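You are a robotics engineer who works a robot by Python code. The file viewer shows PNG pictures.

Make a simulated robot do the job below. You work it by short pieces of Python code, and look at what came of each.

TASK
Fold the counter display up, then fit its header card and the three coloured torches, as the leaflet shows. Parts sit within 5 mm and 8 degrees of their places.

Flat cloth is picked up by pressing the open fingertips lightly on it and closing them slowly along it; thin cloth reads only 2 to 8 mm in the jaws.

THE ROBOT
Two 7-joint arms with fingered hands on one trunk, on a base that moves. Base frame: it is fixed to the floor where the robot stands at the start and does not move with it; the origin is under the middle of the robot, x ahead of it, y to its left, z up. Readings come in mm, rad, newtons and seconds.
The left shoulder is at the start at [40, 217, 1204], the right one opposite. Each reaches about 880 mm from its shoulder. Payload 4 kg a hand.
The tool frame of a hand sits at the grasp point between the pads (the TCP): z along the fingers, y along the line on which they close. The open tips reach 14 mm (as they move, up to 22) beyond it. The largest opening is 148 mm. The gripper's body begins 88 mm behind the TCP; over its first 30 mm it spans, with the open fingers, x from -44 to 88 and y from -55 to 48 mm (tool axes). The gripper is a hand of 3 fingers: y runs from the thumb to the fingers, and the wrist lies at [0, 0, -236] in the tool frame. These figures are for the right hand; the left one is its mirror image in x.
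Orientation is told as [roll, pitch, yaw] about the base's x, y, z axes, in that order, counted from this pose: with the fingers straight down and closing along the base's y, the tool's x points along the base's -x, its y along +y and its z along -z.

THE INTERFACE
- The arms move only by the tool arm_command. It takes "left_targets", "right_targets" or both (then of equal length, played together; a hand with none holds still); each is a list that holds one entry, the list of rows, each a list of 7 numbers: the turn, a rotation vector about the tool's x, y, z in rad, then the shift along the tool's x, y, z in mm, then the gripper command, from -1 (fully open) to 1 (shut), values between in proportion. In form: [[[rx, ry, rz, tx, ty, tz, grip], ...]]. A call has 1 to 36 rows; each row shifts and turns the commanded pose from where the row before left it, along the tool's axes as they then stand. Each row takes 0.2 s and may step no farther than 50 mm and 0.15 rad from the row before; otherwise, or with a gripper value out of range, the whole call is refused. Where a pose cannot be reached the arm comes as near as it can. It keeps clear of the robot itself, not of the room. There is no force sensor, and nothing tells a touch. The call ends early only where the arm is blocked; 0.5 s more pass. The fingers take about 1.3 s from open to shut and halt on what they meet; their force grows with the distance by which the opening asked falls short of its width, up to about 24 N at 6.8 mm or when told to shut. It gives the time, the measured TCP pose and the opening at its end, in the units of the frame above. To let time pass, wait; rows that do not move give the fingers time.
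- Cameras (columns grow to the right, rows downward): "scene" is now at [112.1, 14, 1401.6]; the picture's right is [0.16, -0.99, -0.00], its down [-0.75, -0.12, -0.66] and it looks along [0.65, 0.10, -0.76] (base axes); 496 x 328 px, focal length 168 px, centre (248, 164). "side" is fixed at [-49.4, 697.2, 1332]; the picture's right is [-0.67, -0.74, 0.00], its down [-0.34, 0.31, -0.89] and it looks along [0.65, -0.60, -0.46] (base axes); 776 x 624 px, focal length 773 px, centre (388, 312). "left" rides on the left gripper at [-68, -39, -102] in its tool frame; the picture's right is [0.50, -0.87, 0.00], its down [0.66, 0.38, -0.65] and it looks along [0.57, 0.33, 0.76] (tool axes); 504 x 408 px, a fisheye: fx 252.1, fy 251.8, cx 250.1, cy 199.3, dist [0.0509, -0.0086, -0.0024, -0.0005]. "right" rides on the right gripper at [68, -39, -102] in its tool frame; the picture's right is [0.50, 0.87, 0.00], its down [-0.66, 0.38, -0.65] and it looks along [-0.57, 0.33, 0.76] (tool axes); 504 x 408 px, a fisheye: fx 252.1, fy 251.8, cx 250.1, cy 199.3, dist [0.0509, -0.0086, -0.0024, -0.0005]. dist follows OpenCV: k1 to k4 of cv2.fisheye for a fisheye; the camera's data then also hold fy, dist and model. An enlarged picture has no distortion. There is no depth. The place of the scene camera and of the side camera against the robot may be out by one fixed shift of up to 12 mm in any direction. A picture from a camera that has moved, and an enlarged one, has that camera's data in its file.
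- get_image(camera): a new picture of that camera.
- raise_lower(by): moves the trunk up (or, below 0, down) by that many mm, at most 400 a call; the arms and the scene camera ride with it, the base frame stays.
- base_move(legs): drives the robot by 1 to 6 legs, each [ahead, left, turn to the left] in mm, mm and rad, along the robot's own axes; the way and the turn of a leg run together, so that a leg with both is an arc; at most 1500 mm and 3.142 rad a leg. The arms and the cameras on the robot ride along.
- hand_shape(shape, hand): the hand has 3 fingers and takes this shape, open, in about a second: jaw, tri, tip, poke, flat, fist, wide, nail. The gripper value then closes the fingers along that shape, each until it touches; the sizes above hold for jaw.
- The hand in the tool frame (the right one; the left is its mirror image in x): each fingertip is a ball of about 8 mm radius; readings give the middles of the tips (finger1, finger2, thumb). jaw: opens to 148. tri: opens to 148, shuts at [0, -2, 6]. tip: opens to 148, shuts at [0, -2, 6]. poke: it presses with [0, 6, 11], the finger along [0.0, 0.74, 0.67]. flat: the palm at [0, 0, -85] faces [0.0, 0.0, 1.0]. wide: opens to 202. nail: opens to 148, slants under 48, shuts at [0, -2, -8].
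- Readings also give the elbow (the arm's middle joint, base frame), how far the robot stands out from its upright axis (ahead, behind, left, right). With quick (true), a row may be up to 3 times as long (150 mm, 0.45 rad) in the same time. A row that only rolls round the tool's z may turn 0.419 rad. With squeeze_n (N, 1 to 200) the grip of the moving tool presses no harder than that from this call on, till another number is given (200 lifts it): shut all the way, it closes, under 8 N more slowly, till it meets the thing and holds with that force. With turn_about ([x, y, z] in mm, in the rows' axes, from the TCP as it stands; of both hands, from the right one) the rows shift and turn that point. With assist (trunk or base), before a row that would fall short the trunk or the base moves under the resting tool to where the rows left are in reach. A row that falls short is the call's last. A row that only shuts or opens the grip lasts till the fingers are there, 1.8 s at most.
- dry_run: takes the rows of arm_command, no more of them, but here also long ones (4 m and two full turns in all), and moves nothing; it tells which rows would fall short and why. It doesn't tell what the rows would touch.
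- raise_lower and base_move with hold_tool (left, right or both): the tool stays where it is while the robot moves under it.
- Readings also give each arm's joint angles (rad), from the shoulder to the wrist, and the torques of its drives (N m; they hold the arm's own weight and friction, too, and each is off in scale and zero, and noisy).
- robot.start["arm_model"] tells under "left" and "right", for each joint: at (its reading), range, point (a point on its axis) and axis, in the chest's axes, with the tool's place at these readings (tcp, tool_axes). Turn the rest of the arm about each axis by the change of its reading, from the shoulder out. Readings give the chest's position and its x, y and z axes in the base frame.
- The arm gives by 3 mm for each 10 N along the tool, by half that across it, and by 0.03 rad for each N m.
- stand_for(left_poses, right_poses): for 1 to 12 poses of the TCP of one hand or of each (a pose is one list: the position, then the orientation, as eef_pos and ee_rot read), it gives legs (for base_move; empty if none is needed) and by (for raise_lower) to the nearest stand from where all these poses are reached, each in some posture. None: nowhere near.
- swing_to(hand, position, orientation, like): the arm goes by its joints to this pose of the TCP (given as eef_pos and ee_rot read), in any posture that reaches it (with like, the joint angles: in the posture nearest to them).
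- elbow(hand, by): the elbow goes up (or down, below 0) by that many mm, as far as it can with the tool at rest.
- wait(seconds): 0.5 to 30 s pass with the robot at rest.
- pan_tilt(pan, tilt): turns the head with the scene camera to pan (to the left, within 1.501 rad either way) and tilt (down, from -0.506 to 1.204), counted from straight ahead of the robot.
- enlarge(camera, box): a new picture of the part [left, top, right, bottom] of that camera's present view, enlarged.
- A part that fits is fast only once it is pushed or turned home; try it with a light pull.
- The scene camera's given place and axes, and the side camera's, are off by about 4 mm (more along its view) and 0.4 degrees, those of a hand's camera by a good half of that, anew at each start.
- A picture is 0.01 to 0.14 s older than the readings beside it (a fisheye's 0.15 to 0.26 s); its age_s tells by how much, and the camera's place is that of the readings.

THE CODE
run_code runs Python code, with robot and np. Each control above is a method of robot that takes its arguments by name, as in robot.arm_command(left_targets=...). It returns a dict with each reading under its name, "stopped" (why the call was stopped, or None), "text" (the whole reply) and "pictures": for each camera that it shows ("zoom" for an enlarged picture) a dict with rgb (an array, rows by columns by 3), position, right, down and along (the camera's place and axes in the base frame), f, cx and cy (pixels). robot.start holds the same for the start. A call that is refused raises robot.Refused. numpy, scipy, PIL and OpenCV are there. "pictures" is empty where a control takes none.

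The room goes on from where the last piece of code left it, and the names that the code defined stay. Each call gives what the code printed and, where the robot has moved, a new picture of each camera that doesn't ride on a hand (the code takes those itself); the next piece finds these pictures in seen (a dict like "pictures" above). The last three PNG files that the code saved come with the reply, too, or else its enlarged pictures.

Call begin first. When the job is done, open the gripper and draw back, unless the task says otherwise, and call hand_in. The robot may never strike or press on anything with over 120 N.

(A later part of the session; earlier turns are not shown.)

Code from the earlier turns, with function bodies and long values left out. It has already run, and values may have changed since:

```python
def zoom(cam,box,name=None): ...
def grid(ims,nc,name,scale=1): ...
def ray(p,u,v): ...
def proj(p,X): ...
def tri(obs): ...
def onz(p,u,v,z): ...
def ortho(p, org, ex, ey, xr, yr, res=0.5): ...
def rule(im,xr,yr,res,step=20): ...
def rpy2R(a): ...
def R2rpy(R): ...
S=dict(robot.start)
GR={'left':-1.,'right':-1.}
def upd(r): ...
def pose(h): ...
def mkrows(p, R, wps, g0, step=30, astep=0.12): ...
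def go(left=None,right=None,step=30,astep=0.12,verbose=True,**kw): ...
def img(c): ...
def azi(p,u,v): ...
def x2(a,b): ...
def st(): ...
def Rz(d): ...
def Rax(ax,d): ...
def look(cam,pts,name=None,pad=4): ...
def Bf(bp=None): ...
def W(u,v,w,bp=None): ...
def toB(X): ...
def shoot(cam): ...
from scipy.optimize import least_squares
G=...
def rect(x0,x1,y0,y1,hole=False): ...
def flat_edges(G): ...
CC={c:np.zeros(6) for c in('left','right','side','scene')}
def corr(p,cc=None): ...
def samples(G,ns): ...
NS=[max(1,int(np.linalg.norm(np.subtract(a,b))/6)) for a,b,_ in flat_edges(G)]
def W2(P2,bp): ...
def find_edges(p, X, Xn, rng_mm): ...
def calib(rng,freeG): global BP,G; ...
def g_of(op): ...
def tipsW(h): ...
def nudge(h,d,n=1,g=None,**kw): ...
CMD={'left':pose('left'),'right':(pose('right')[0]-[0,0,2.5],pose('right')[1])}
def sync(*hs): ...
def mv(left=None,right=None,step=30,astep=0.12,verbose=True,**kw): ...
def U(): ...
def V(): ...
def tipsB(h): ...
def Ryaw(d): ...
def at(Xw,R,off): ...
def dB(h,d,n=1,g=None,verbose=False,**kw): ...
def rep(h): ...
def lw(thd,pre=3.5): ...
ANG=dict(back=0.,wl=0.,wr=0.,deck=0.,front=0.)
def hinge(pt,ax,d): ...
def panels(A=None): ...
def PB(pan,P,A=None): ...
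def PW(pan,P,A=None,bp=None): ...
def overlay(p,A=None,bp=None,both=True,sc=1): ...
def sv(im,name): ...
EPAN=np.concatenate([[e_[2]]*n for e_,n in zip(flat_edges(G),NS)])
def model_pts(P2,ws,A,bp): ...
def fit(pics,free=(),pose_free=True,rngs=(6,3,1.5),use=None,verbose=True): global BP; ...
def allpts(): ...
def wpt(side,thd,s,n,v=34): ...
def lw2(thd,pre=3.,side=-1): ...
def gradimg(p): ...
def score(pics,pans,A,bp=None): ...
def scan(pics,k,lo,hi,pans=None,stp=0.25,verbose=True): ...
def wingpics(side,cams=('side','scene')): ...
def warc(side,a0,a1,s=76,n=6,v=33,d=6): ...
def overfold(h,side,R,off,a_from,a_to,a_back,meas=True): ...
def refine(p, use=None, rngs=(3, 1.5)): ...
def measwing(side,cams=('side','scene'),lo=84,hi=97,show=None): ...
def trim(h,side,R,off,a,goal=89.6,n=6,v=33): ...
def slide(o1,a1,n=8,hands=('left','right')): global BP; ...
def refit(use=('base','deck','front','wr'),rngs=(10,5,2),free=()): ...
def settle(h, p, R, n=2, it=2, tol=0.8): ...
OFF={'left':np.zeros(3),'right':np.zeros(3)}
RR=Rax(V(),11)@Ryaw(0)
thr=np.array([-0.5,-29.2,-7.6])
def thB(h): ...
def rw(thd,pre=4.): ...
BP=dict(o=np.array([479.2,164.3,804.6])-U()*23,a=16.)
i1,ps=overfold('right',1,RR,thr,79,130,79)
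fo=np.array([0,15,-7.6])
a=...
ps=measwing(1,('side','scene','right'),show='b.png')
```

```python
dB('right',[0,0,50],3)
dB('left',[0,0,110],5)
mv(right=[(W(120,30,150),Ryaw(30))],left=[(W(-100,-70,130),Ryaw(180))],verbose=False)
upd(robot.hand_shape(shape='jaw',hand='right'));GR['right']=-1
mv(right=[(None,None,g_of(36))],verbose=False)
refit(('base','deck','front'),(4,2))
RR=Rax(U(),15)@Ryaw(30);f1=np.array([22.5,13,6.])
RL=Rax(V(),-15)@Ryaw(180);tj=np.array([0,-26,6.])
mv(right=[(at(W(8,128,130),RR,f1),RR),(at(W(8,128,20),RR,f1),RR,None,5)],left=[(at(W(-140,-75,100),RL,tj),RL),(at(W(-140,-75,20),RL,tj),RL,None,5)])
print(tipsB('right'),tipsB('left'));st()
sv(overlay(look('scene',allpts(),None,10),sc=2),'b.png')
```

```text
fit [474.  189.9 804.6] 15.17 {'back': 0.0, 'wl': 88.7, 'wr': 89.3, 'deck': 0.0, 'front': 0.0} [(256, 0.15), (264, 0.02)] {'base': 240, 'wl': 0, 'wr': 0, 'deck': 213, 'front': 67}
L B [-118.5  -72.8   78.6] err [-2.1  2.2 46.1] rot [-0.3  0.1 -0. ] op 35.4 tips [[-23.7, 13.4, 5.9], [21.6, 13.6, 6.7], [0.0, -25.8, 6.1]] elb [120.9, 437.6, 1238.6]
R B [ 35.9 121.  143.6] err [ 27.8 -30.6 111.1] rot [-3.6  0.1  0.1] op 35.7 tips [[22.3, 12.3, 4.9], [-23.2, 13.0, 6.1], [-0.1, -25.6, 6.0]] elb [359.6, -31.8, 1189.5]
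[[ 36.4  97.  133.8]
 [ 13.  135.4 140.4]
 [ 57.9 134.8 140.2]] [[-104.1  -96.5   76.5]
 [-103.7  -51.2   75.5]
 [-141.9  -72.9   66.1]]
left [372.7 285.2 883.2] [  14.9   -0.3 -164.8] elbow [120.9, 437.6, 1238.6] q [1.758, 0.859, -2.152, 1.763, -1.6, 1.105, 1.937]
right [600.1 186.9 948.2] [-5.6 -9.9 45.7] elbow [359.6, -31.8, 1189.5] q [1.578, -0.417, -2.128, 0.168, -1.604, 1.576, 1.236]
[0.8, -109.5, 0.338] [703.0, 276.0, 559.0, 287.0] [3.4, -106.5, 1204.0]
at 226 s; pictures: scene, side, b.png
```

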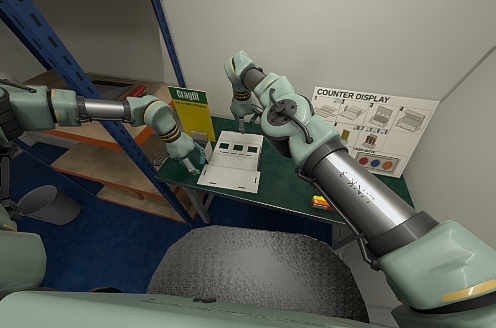

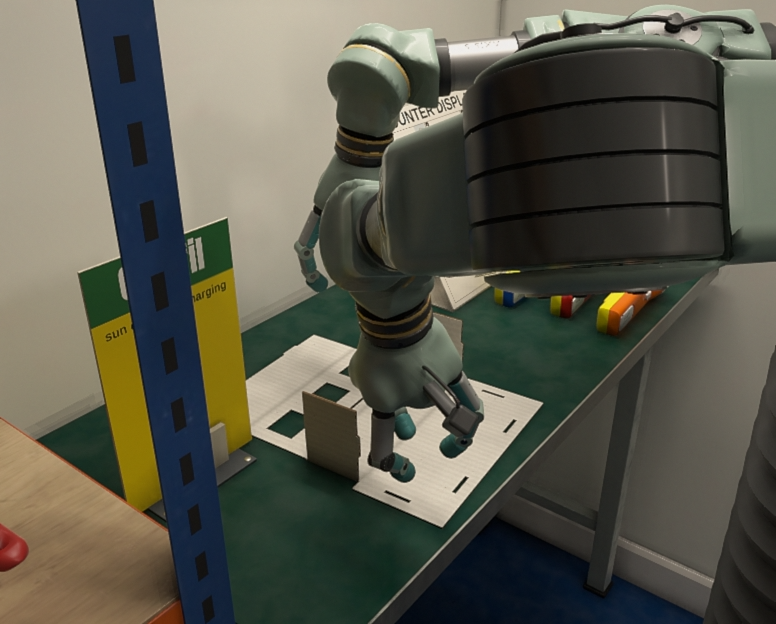

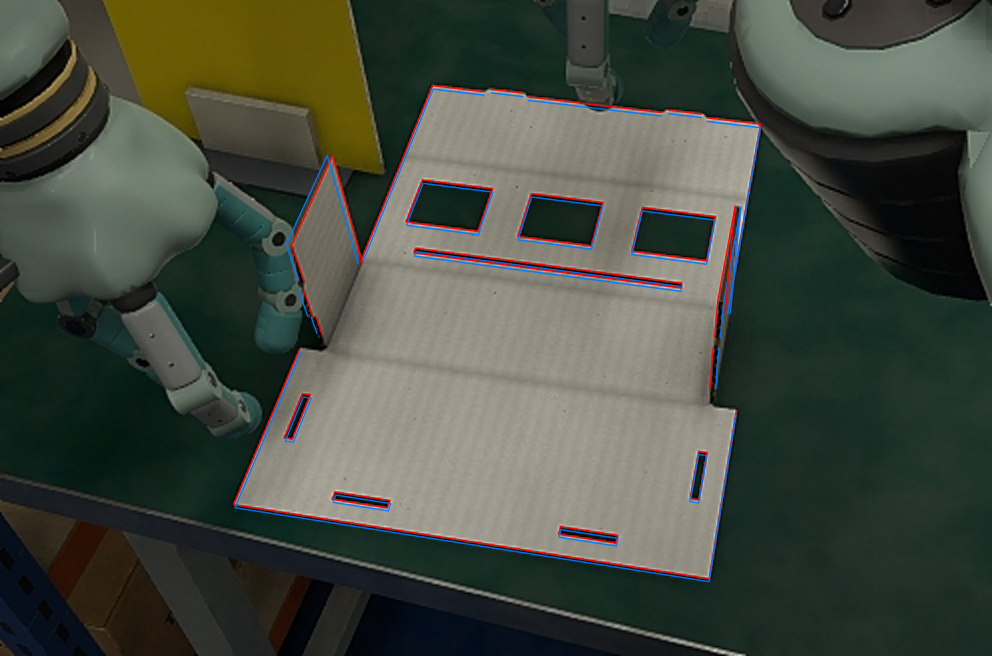

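```python
print(S['text'][:300]); print([l for l in S['text'].split('\n') if 'short' in l or 'row' in l])
sync()
_mv=mv
def mv(left=None,right=None,step=30,astep=0.12,verbose=True,check=True,**kw):
    if check:
        d={}
        for h,w in(('left',left),('right',right)):
            if w is not None: d[h]=mkrows(*CMD[h],w,GR[h],step,astep)
        n=max(len(v[0]) for v in d.values())
        if n<=36:
            t=robot.dry_run(**{h+'_targets':[v[0]+[[0,0,0,0,0,0,v[3]]]*(n-len(v[0]))] for h,v in d.items()})['text']
            if 'every row is in reach' not in t: print(t);raise RuntimeError('out of reach')
    r=_mv(left,right,step,astep,verbose,**kw)
    bad=[l for l in r['text'].split('\n') if 'short' in l]
    if bad: print(bad);sync();raise RuntimeError('fell short')
    e=np.array(S['left_elbow'])
    if np.hypot(e[0]-290,e[1]-520)<115: print('!! elbow near post',e)
    return r
mv(right=[(CMD['right'][0]+[-25,-25,0],None)],check=False)
r=upd(robot.base_move(legs=[[60,0,0.1]],hold_tool='both'));print(r['stopped']);st();sync()
upd(robot.pan_tilt(pan=0.12,tilt=0.95))
p1,p2=refit(('base','deck','front'),(4,2))
```

```text
time: 226.2
left_eef_pos: [372.7, 285.2, 883.2]
left_ee_rot: [0.26, -0.005, -2.877]
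left_opening: 35.4
left_shape: jaw
left_fingertips: [[-23.7, 13.4, 5.9], [21.6, 13.6, 6.7], [0.0, -25.8, 6.1]]
left_joint angles: [1.758, 0.859, -2.152, 1.763, -1.6, 1.105, 1.937]
left_joint torques: [15.04, -0.6, 7.
['right hand out of reach, approached as far as the arm can: row 5 (row 5: joint 2 at its end (1 is at the shoulder); short by 14.0 mm and 0.017 rad)']
R B [ 55.2  87.9 144.7] err [ 1.7 -2.3  1.1] rot [0. 0. 0.] op 35.7 tips [[22.3, 12.3, 4.9], [-23.2, 13.0, 6.1], [-0.1, -25.6, 6.0]] elb [419.1, -110.9, 1240.3]
None
left [371.3 286.9 883.5] [  14.8   -0.2 -164.7] elbow [134.9, 464.0, 1238.3] q [1.768, 0.82, -2.149, 1.93, -1.689, 1.084, 2.077]
right [573.8 159.5 949.3] [ -5.9 -10.1  45.9] elbow [513.0, -116.7, 1275.9] q [1.815, 0.093, -2.032, 1.414, -1.848, 1.368, 2.117]
[56.1, -84.3, 0.443] [615.0, 276.0, 546.0, 295.0] [61.6, -83.5, 1199.4]
fit [473.6 190.5 804.6] 15.16 {'back': 0.0, 'wl': 88.7, 'wr': 89.3, 'deck': 0.0, 'front': 0.0} [(220, 0.32), (296, 0.25)] {'base': 245, 'wl': 0, 'wr': 0, 'deck': 191, 'front': 80}
at 231 s; pictures: scene, side, 680_zoom.png, 682_zoom.png
```

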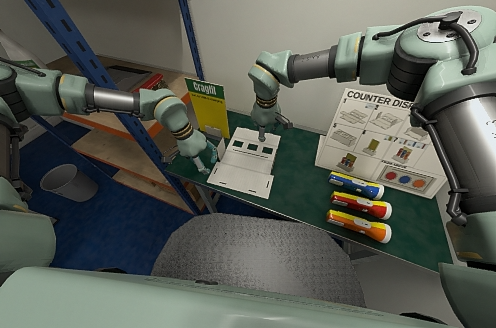

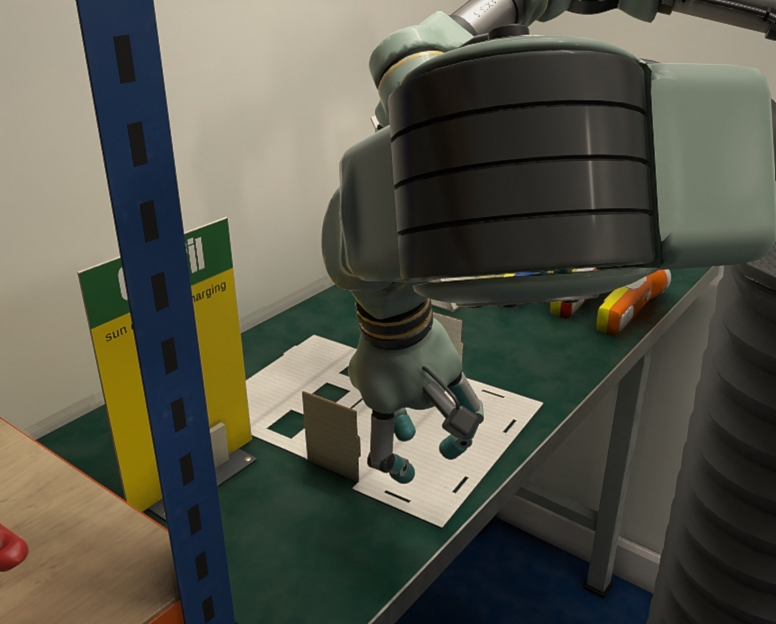

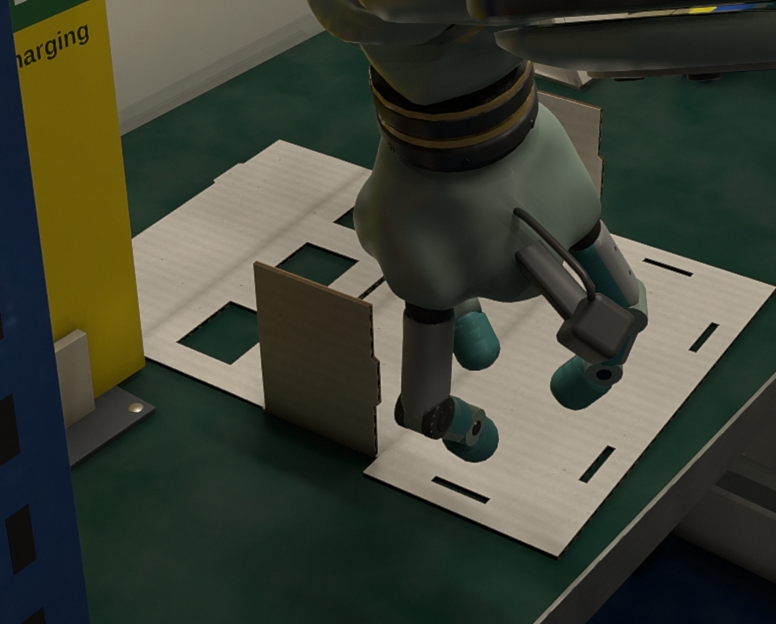

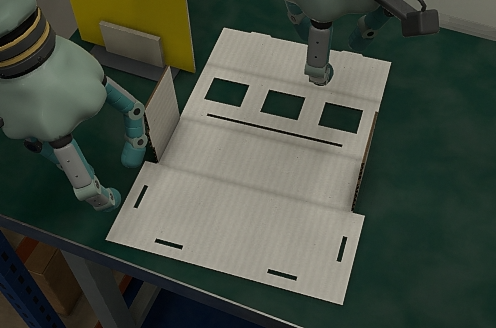

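```python
def recal(cam,pics,use=None):
    P2,T2=samples(G,NS);N2=np.c_[T2[:,1],-T2[:,0]]
    c0=CC[cam].copy()
    for rng in(4,2,1.5):
        D=[]
        for p in pics:
            cpos=corr(p)['position']
            X0=model_pts(P2,np.zeros(len(P2)),ANG,BP);X1=model_pts(P2,np.ones(len(P2)),ANG,BP)
            ws=np.where(((cpos-X0)*(X1-X0)).sum(1)>0,0.,-3.);X=model_pts(P2,ws,ANG,BP)
            idx,obs,n,sc=find_edges(p,(X,model_pts(P2+T2,ws,ANG,BP)),model_pts(P2+N2,ws,ANG,BP),rng)
            m=np.isin(EPAN[idx],use or ['base','deck','front']);idx,obs,n=idx[m],obs[m],n[m]
            D.append((p,X[idx],obs,n,p['f']/np.linalg.norm(X[idx]-cpos,axis=1)))
        f=lambda x:np.concatenate([((proj(corr(p,x),X)-obs)*n).sum(1)/scl for p,X,obs,n,scl in D]+[(x-c0)/np.array([2,2,2,3,3,3])*0.5])
        s=least_squares(f,CC[cam],loss='cauchy',f_scale=0.3);CC[cam]=s.x
    print(cam,CC[cam],np.median(np.abs(s.fun)))
fit([p1],use=['base','deck','front'],rngs=(2,))
recal('scene',[p2])
RR=Rax(U(),15)@Ryaw(30)
mv(right=[(at(W(8,128,110),RR,f1),RR),(at(W(8,128,20),RR,f1),RR,None,5)],left=[(at(W(-140,-75,20),RL,tj),RL,None,5)])
print(tipsB('right'),tipsB('left'))
mv(right=[(CMD['right'][0]+[0,0,4.5-tipsB('right')[0,2]],RR,None,3)],left=[(CMD['left'][0]+[0,0,4.5-tipsB('left')[2,2]],RL,None,3)])
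print(tipsB('right'),tipsB('left'))
sv(overlay(look('scene',allpts(),None,10),sc=2),'b.png')
```

```text
fit [473.9 189.8 804.6] 15.15 {'back': 0.0, 'wl': 88.7, 'wr': 89.3, 'deck': 0.0, 'front': 0.0} [(220, 0.15)] {'base': 122, 'wl': 0, 'wr': 0, 'deck': 66, 'front': 32}
scene [ 2.1 -2.8  3.8 -0.7 -3.1  3.3] 0.013502298077539842
L B [-115.   -74.7   31.5] err [ 1.5  0.3 -1. ] rot [-0.2  0.2  0.2] op 35.4 tips [[-23.7, 13.4, 5.9], [21.6, 13.6, 6.7], [0.0, -25.8, 6.1]] elb [148.9, 463.4, 1208.7]
R B [  7.7 152.5  33.8] err [-0.4  0.9  1.3] rot [-0.2  0.1  0. ] op 35.7 tips [[22.3, 12.3, 4.9], [-23.2, 13.0, 6.1], [-0.1, -25.6, 6.0]] elb [471.1, -46.3, 1163.2]
[[  8.2 129.1  22.6]
 [-15.2 167.1  31.4]
 [ 29.8 166.5  31.3]] [[-100.4  -98.3   29.3]
 [-100.2  -53.1   28.4]
 [-138.3  -74.8   19. ]]
L B [-115.6  -75.8   17.4] err [ 0.9 -0.8 -0.6] rot [-0.1  0.3  0.1] op 35.8 tips [[-23.7, 13.4, 5.9], [21.6, 13.6, 6.7], [0.3, -25.1, 6.8]] elb [151.9, 459.7, 1197.6]
R B [  6.8 150.7  16.1] err [-1.2 -0.8  1.7] rot [-0.1  0.1  0. ] op 35.7 tips [[20.9, 13.4, 4.7], [-23.2, 13.0, 6.1], [-0.1, -25.6, 6.0]] elb [469.3, -43.1, 1153.7]
[[  5.6 128.    5.2]
 [-16.1 165.4  13.7]
 [ 28.9 164.7  13.6]] [[-101.1  -99.4   15.1]
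 [-100.8  -54.1   14.3]
 [-138.1  -75.5    4.5]]
at 235 s; pictures: scene, side, b.png
```

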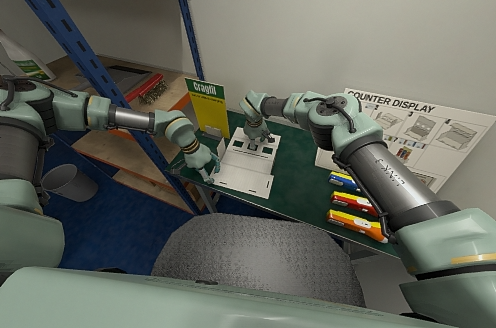

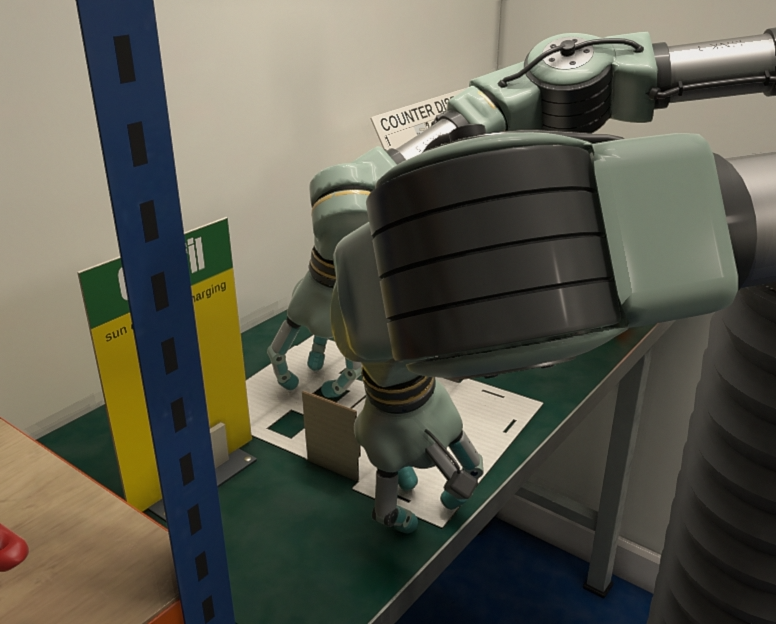

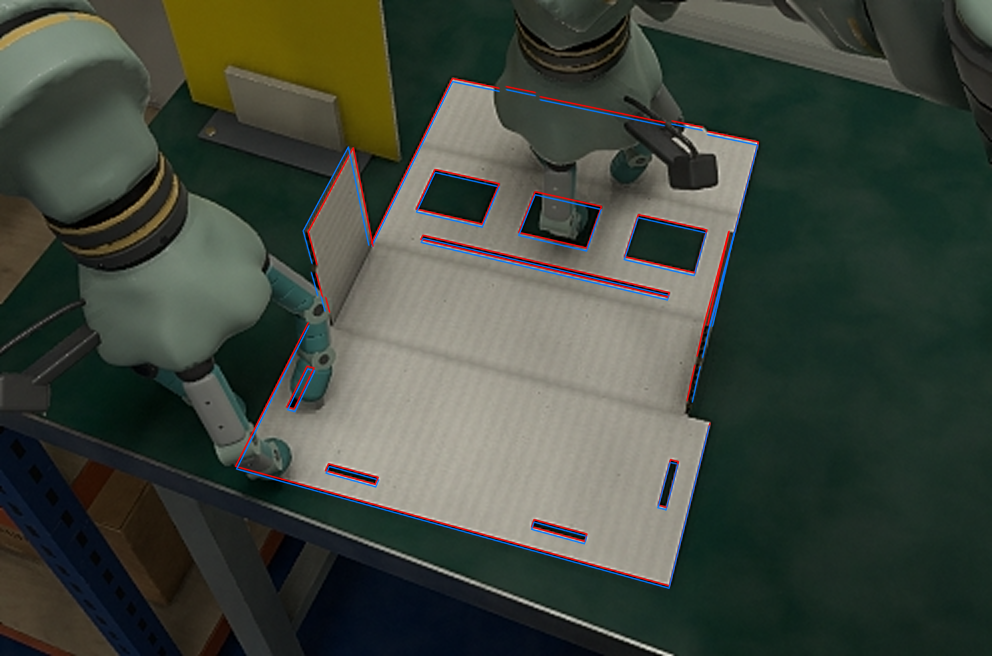

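```python
def d2(dl,dr,n=3,**kw):
    return mv(left=[(CMD['left'][0]+Bf()@np.array(dl,float),None,None,n)],right=[(CMD['right'][0]+Bf()@np.array(dr,float),None,None,n)],verbose=False,**kw)
d2([6,0,0],[8,0,0])
for i in range(3):
    d2([21,0,0],[21,0,0],5)
    BP['o']=BP['o']+U()*21
    p1,p2=refit(('base','deck','front'),(6,3,1.5))
sv(overlay(p2,sc=2),'b.png')
```

```text
fit [476.2 175.8 804.6] 13.72 {'back': 0.0, 'wl': 88.7, 'wr': 89.3, 'deck': 0.0, 'front': 0.0} [(160, 0.14), (221, 0.02)] {'base': 163, 'wl': 0, 'wr': 0, 'deck': 161, 'front': 57}
fit [481.2 155.5 804.6] 13.33 {'back': 0.0, 'wl': 88.7, 'wr': 89.3, 'deck': 0.0, 'front': 0.0} [(170, 0.14), (229, 0.0)] {'base': 163, 'wl': 0, 'wr': 0, 'deck': 175, 'front': 61}
fit [486.8 134.2 804.6] 13.52 {'back': 0.0, 'wl': 88.7, 'wr': 89.3, 'deck': 0.0, 'front': 0.0} [(185, 0.14), (229, 0.01)] {'base': 164, 'wl': 0, 'wr': 0, 'deck': 185, 'front': 65}
at 240 s; pictures: scene, side, b.png
```

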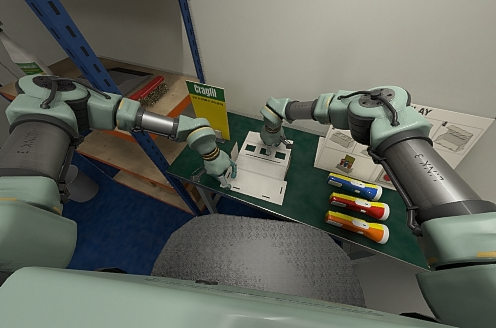

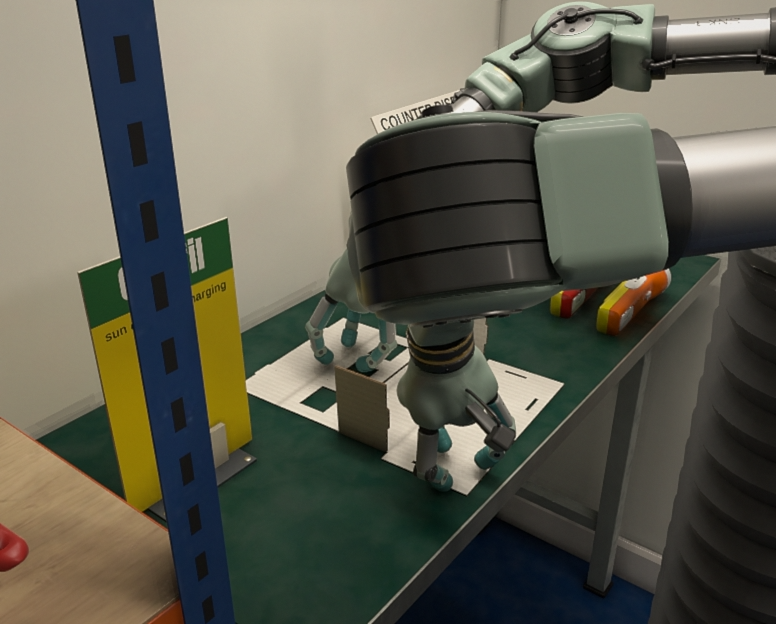

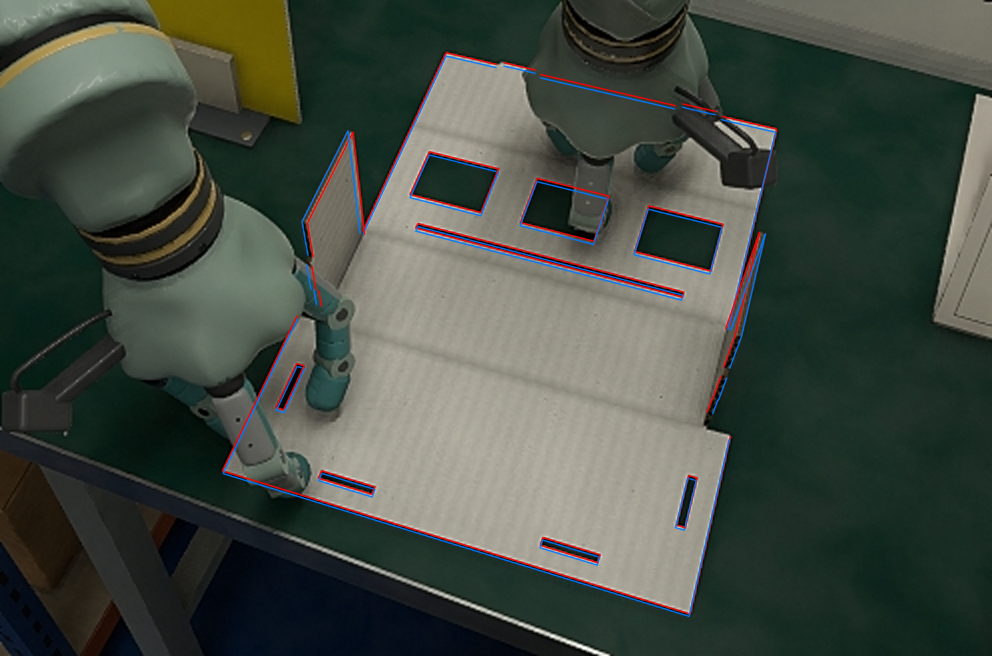

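```python
d2([-4,0,0],[-4,0,0],1);d2([0,0,40],[0,0,40],3)
d2([0,0,70],[0,0,90],3)
mv(left=[(W(-110,0,150),Ryaw(210))],right=[(W(110,0,150),Ryaw(-20))]);st()
mv(left=[(None,None,-1)],right=[(None,None,-1)],verbose=False);upd(robot.wait(seconds=0.7))
p1,p2=refit(('base','deck','front'),(4,2))
psl=measwing(-1,('side','scene','left'),show='a.png')
psr=measwing(1,('side','scene','right'),show='b.png')
```

```text
L B [-107.4    2.1  148.9] err [ 2.6  2.1 -1.1] rot [ 0.1  0.1 -0.1] op 36.0 tips [[-23.7, 13.4, 5.9], [21.6, 13.6, 6.7], [-0.1, -25.8, 5.9]] elb [242.6, 385.9, 1290.6]
R B [109.6   1.8 148.1] err [-0.4  1.8 -1.9] rot [ 0.1 -0.   0. ] op 35.8 tips [[22.5, 13.0, 5.9], [-23.2, 13.0, 6.1], [-0.1, -25.6, 6.0]] elb [548.4, -244.4, 1242.8]
left [463.8 239.2 953.5] [  -0.1    0.2 -136.5] elbow [242.6, 385.9, 1290.6] q [1.868, 0.443, -2.059, 1.716, -1.749, 1.407, 2.655]
right [514.2  28.1 952.7] [ 0.  -0.1 -6.5] elbow [548.4, -244.4, 1242.8] q [1.707, 0.461, -1.798, 1.869, -2.004, 1.646, 3.019]
[56.1, -84.3, 0.443] [574.0, 276.0, 424.0, 418.0] [60.8, -84.3, 1203.5]
fit [486.7 134.3 804.6] 13.48 {'back': 0.0, 'wl': 88.7, 'wr': 89.3, 'deck': 0.0, 'front': 0.0} [(257, 0.15), (251, 0.0)] {'base': 245, 'wl': 0, 'wr': 0, 'deck': 176, 'front': 87}
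wl [88.7 87.9 88.2]
wr [88.7 88.8 89.2]
at 249 s; pictures: scene, side, a.png, b.png
```

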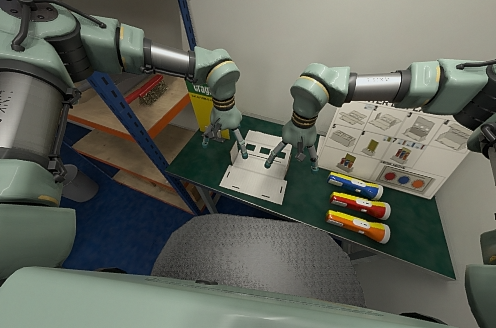

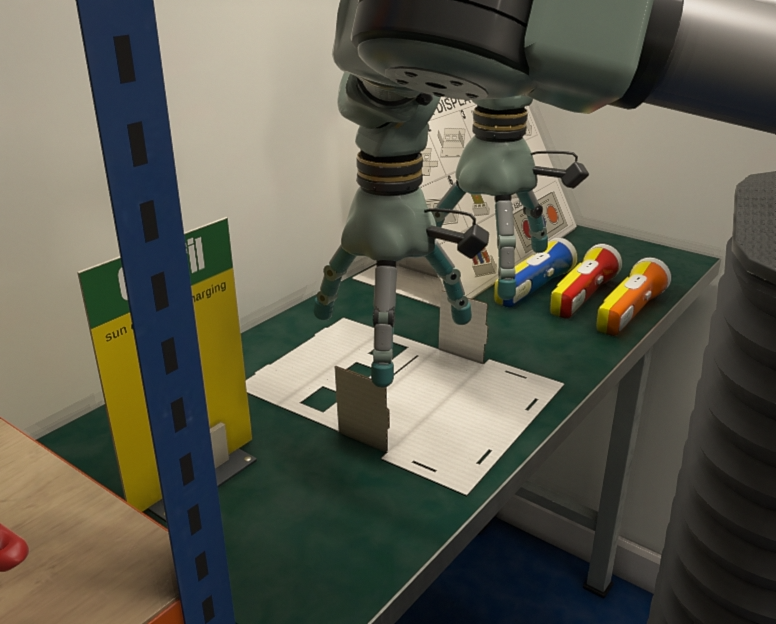

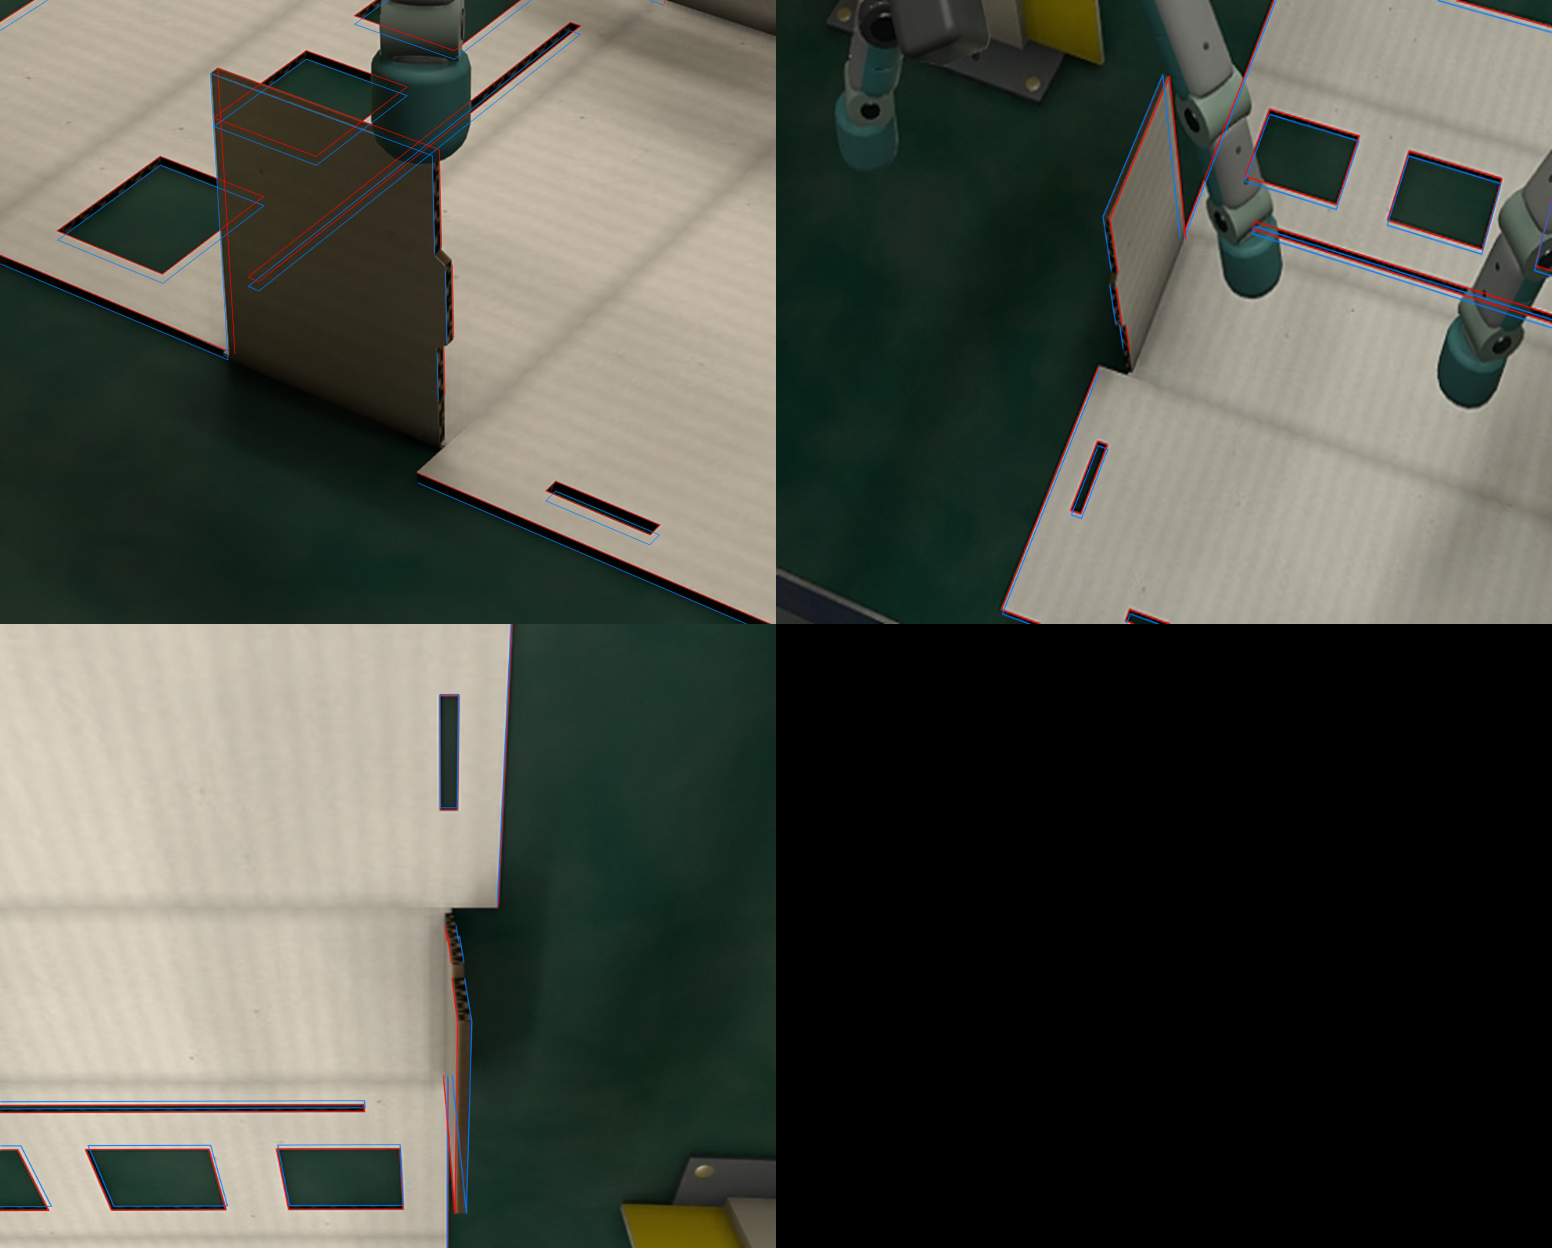

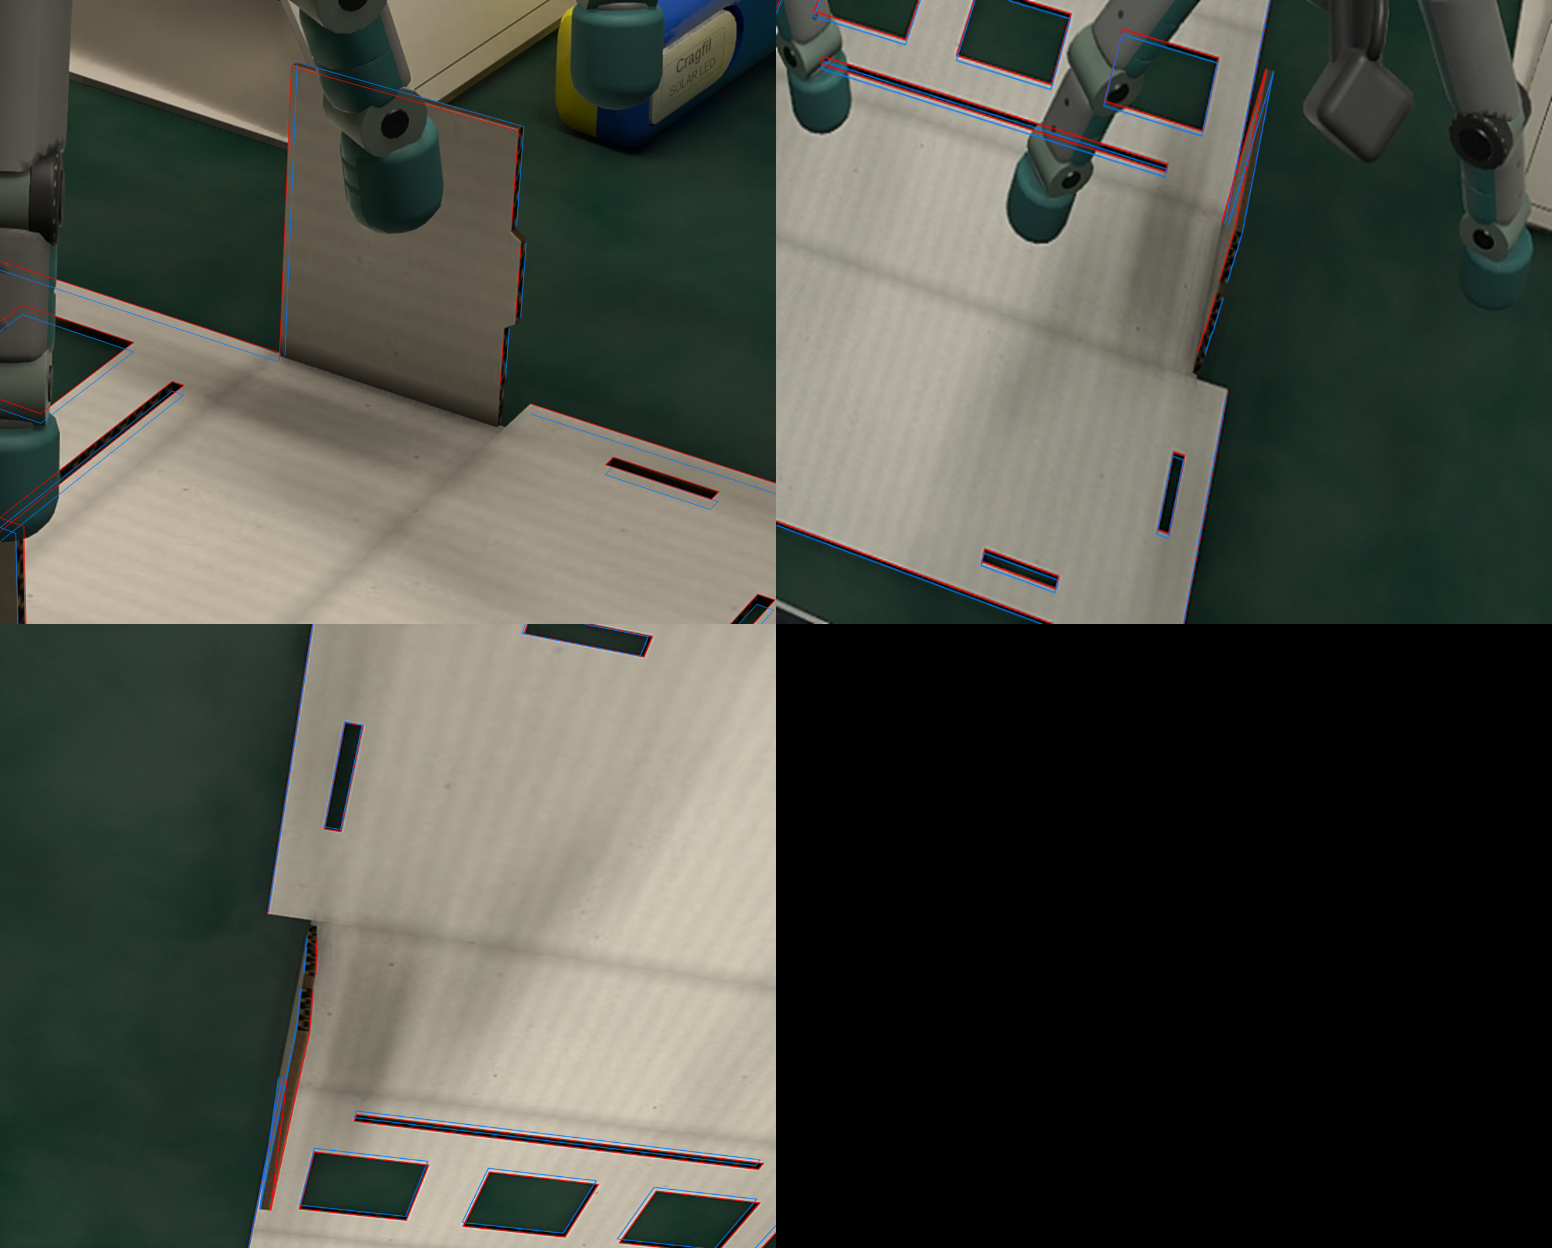

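```python
RL=Ryaw(180);RR=Ryaw(0)
mv(left=[(W(-104,35,135),RL,g_of(40),6)],right=[(W(104,45,135),RR,g_of(40),6)])
mv(left=[(W(-104,35,80),RL,None,5)])
tj=np.array(S['left_fingertips'][2]);print(tipsB('left'))
def push_wing(h,side,R,off,u0,goal,w=76,lo=84,hi=96):
    k='wl' if side<0 else 'wr';u=u0
    for i in range(14):
        mv(**{h:[(at(W(side*u,35,w),R,off),R,None,3)]},verbose=False,check=False)
        upd(robot.wait(seconds=0.5))
        ps=measwing(side,('side',h),lo=lo,hi=hi);a=scan([ps[1]],k,lo,hi,stp=0.1,verbose=False)
        if a>=goal: break
        u-=max(0.5,min(1.5,(goal+0.3-a)*0.7))
push_wing('left',-1,RL,tj,123,89.9)
```

```text
L B [-101.2   37.1  133.5] err [ 2.8  2.1 -1.5] rot [ 0.1  0.2 -0. ] op 45.5 tips [[-24.4, 14.3, 6.0], [25.6, 15.4, 5.5], [-0.7, -33.7, 7.0]] elb [263.9, 364.3, 1276.4]
R B [102.8  42.9 133.5] err [-1.2 -2.1 -1.5] rot [-0.  -0.1 -0.3] op 46.2 tips [[24.5, 15.9, 5.6], [-26.5, 13.9, 5.7], [-0.6, -32.6, 5.8]] elb [546.3, -230.9, 1242.3]
L B [-103.2   35.5   79.5] err [ 0.8  0.5 -0.5] rot [ 0.1  0.2 -0. ] op 39.8 tips [[-25.0, 14.0, 6.5], [23.5, 13.9, 5.6], [-0.5, -27.5, 5.7]] elb [275.4, 366.4, 1238.9]
[[ -89.2   10.5   72.9]
 [ -89.3   59.    73.9]
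 [-130.7   35.    73.9]]
wl [88.2 88.3]
wl [89.1 89.2]
wl [89.1 89.2]
wl [89.5 89.5]
wl [90. 90.]
at 260 s; pictures: scene, side, 767_zoom.png, 771_zoom.png, 773_zoom.png
```

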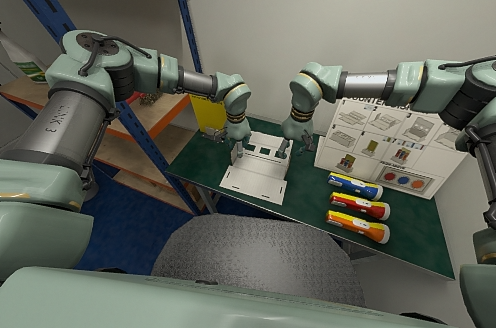

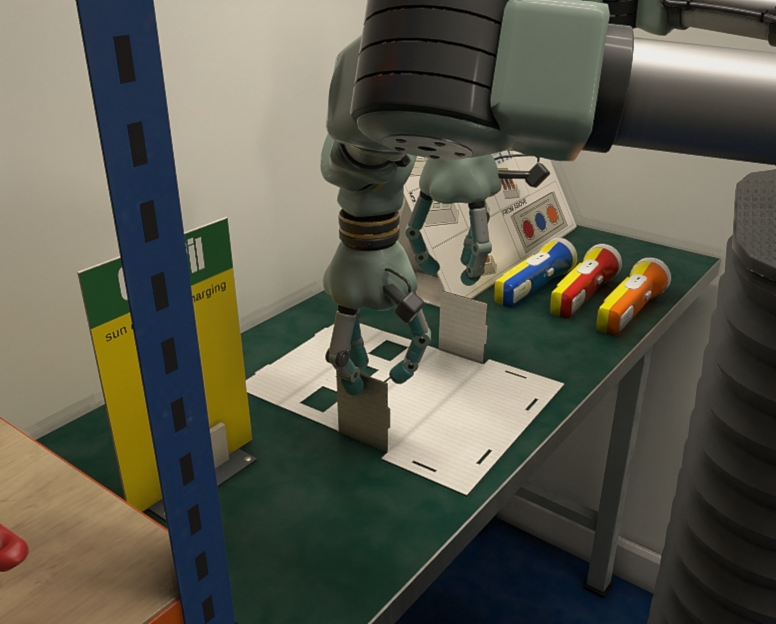

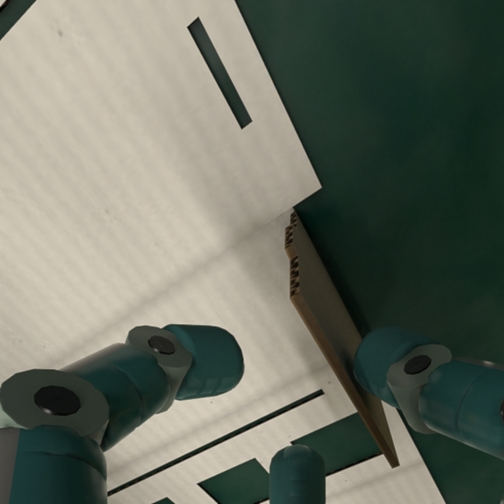

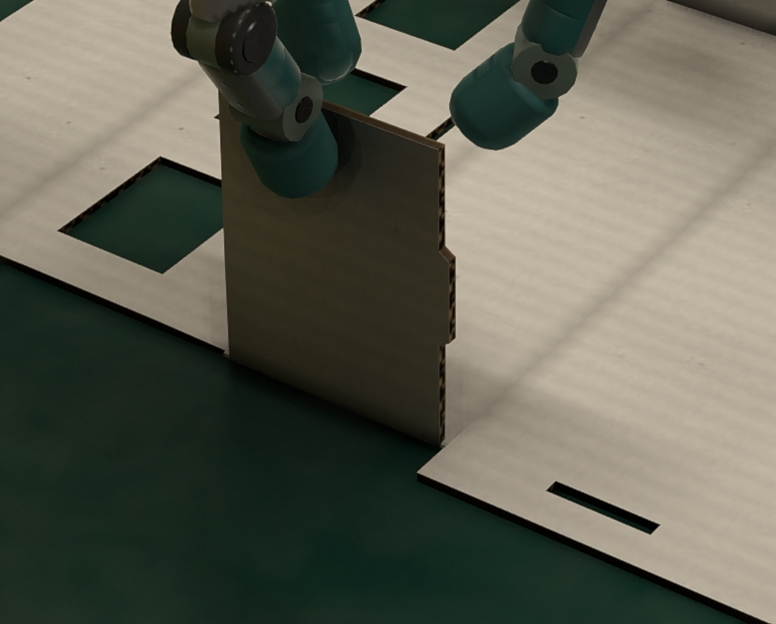

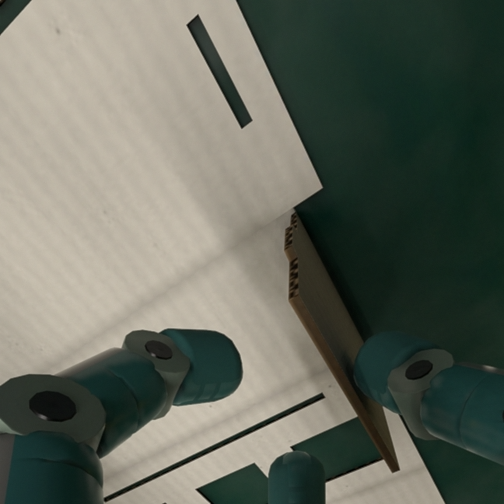

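```python
dB('left',[-9,0,0],2);dB('left',[0,0,45],3)
mv(left=[(W(-20,-74,125),Ryaw(150),g_of(26),5),(W(-20,-74,40),Ryaw(150),None,4)],verbose=False)
print(settle('left',W(-20,-74,22),Ryaw(150)),OFF)
dB('left',[0,0,-12.5],3);rep('left')
tc=np.array([0,-3.2,6.])
mv(right=[(W(104,46,100),RR,None,2)],verbose=False)
print(settle('right',W(104,46,76.5),RR),OFF)
mv(right=[(at(W(110.4,46,70.5),RR,tc)+OFF['right'],RR,g_of(16),3)])
mv(right=[(None,None,1.0,1)],squeeze_n=8);print(tipsB('right'))
p1,p2=refit(('base','deck','front'),(4,2))
psr=measwing(1,('side','scene','right'),show='b.png');measwing(-1);
```

```text
[-0.5 -0.1  0.7] {'left': array([-2.9,  1.8, -1.2]), 'right': array([0., 0., 0.])}
cmd [-22.4 -76.4   8.3] B [-21.9 -75.3  13. ] tipz [7.9 7.8 7.3] [[-18.0, 9.2, 5.0], [17.2, 9.4, 5.2], [0.1, -21.1, 5.8]] [13.  -0.5  4.6  0.2]
[0.5 1.4 0.1] {'left': array([-2.9,  1.8, -1.2]), 'right': array([1.9, 0.7, 1.5])}
R B [105.5  47.2  77.5] err [-1.5 -0.8 -0.5] rot [ 0.1 -0.1 -0.4] op 19.9 tips [[14.3, 8.8, 4.7], [-13.8, 8.4, 6.1], [0.7, -16.7, 5.1]] elb [544.8, -225.1, 1201.2]
R B [105.7  47.2  77. ] err [-1.3 -0.7 -1. ] rot [-0.  -0.1 -0.4] op 2.3 tips [[6.5, 5.1, 4.9], [-5.9, 4.7, 5.3], [-0.2, -9.8, 5.0]] elb [544.8, -225.1, 1201.2]
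[[100.6  40.8  72.1]
 [101.   53.2  71.7]
 [115.5  47.4  72. ]]
fit [486.9 134.2 804.6] 13.48 {'back': 0.0, 'wl': 90.0, 'wr': 89.1, 'deck': 0.0, 'front': 0.0} [(230, 0.15), (156, 0.0)] {'base': 164, 'wl': 0, 'wr': 0, 'deck': 158, 'front': 64}
wr [91.3 90.8 91. ]
wl [90.  89.5]
at 274 s; pictures: scene, side, b.png
```

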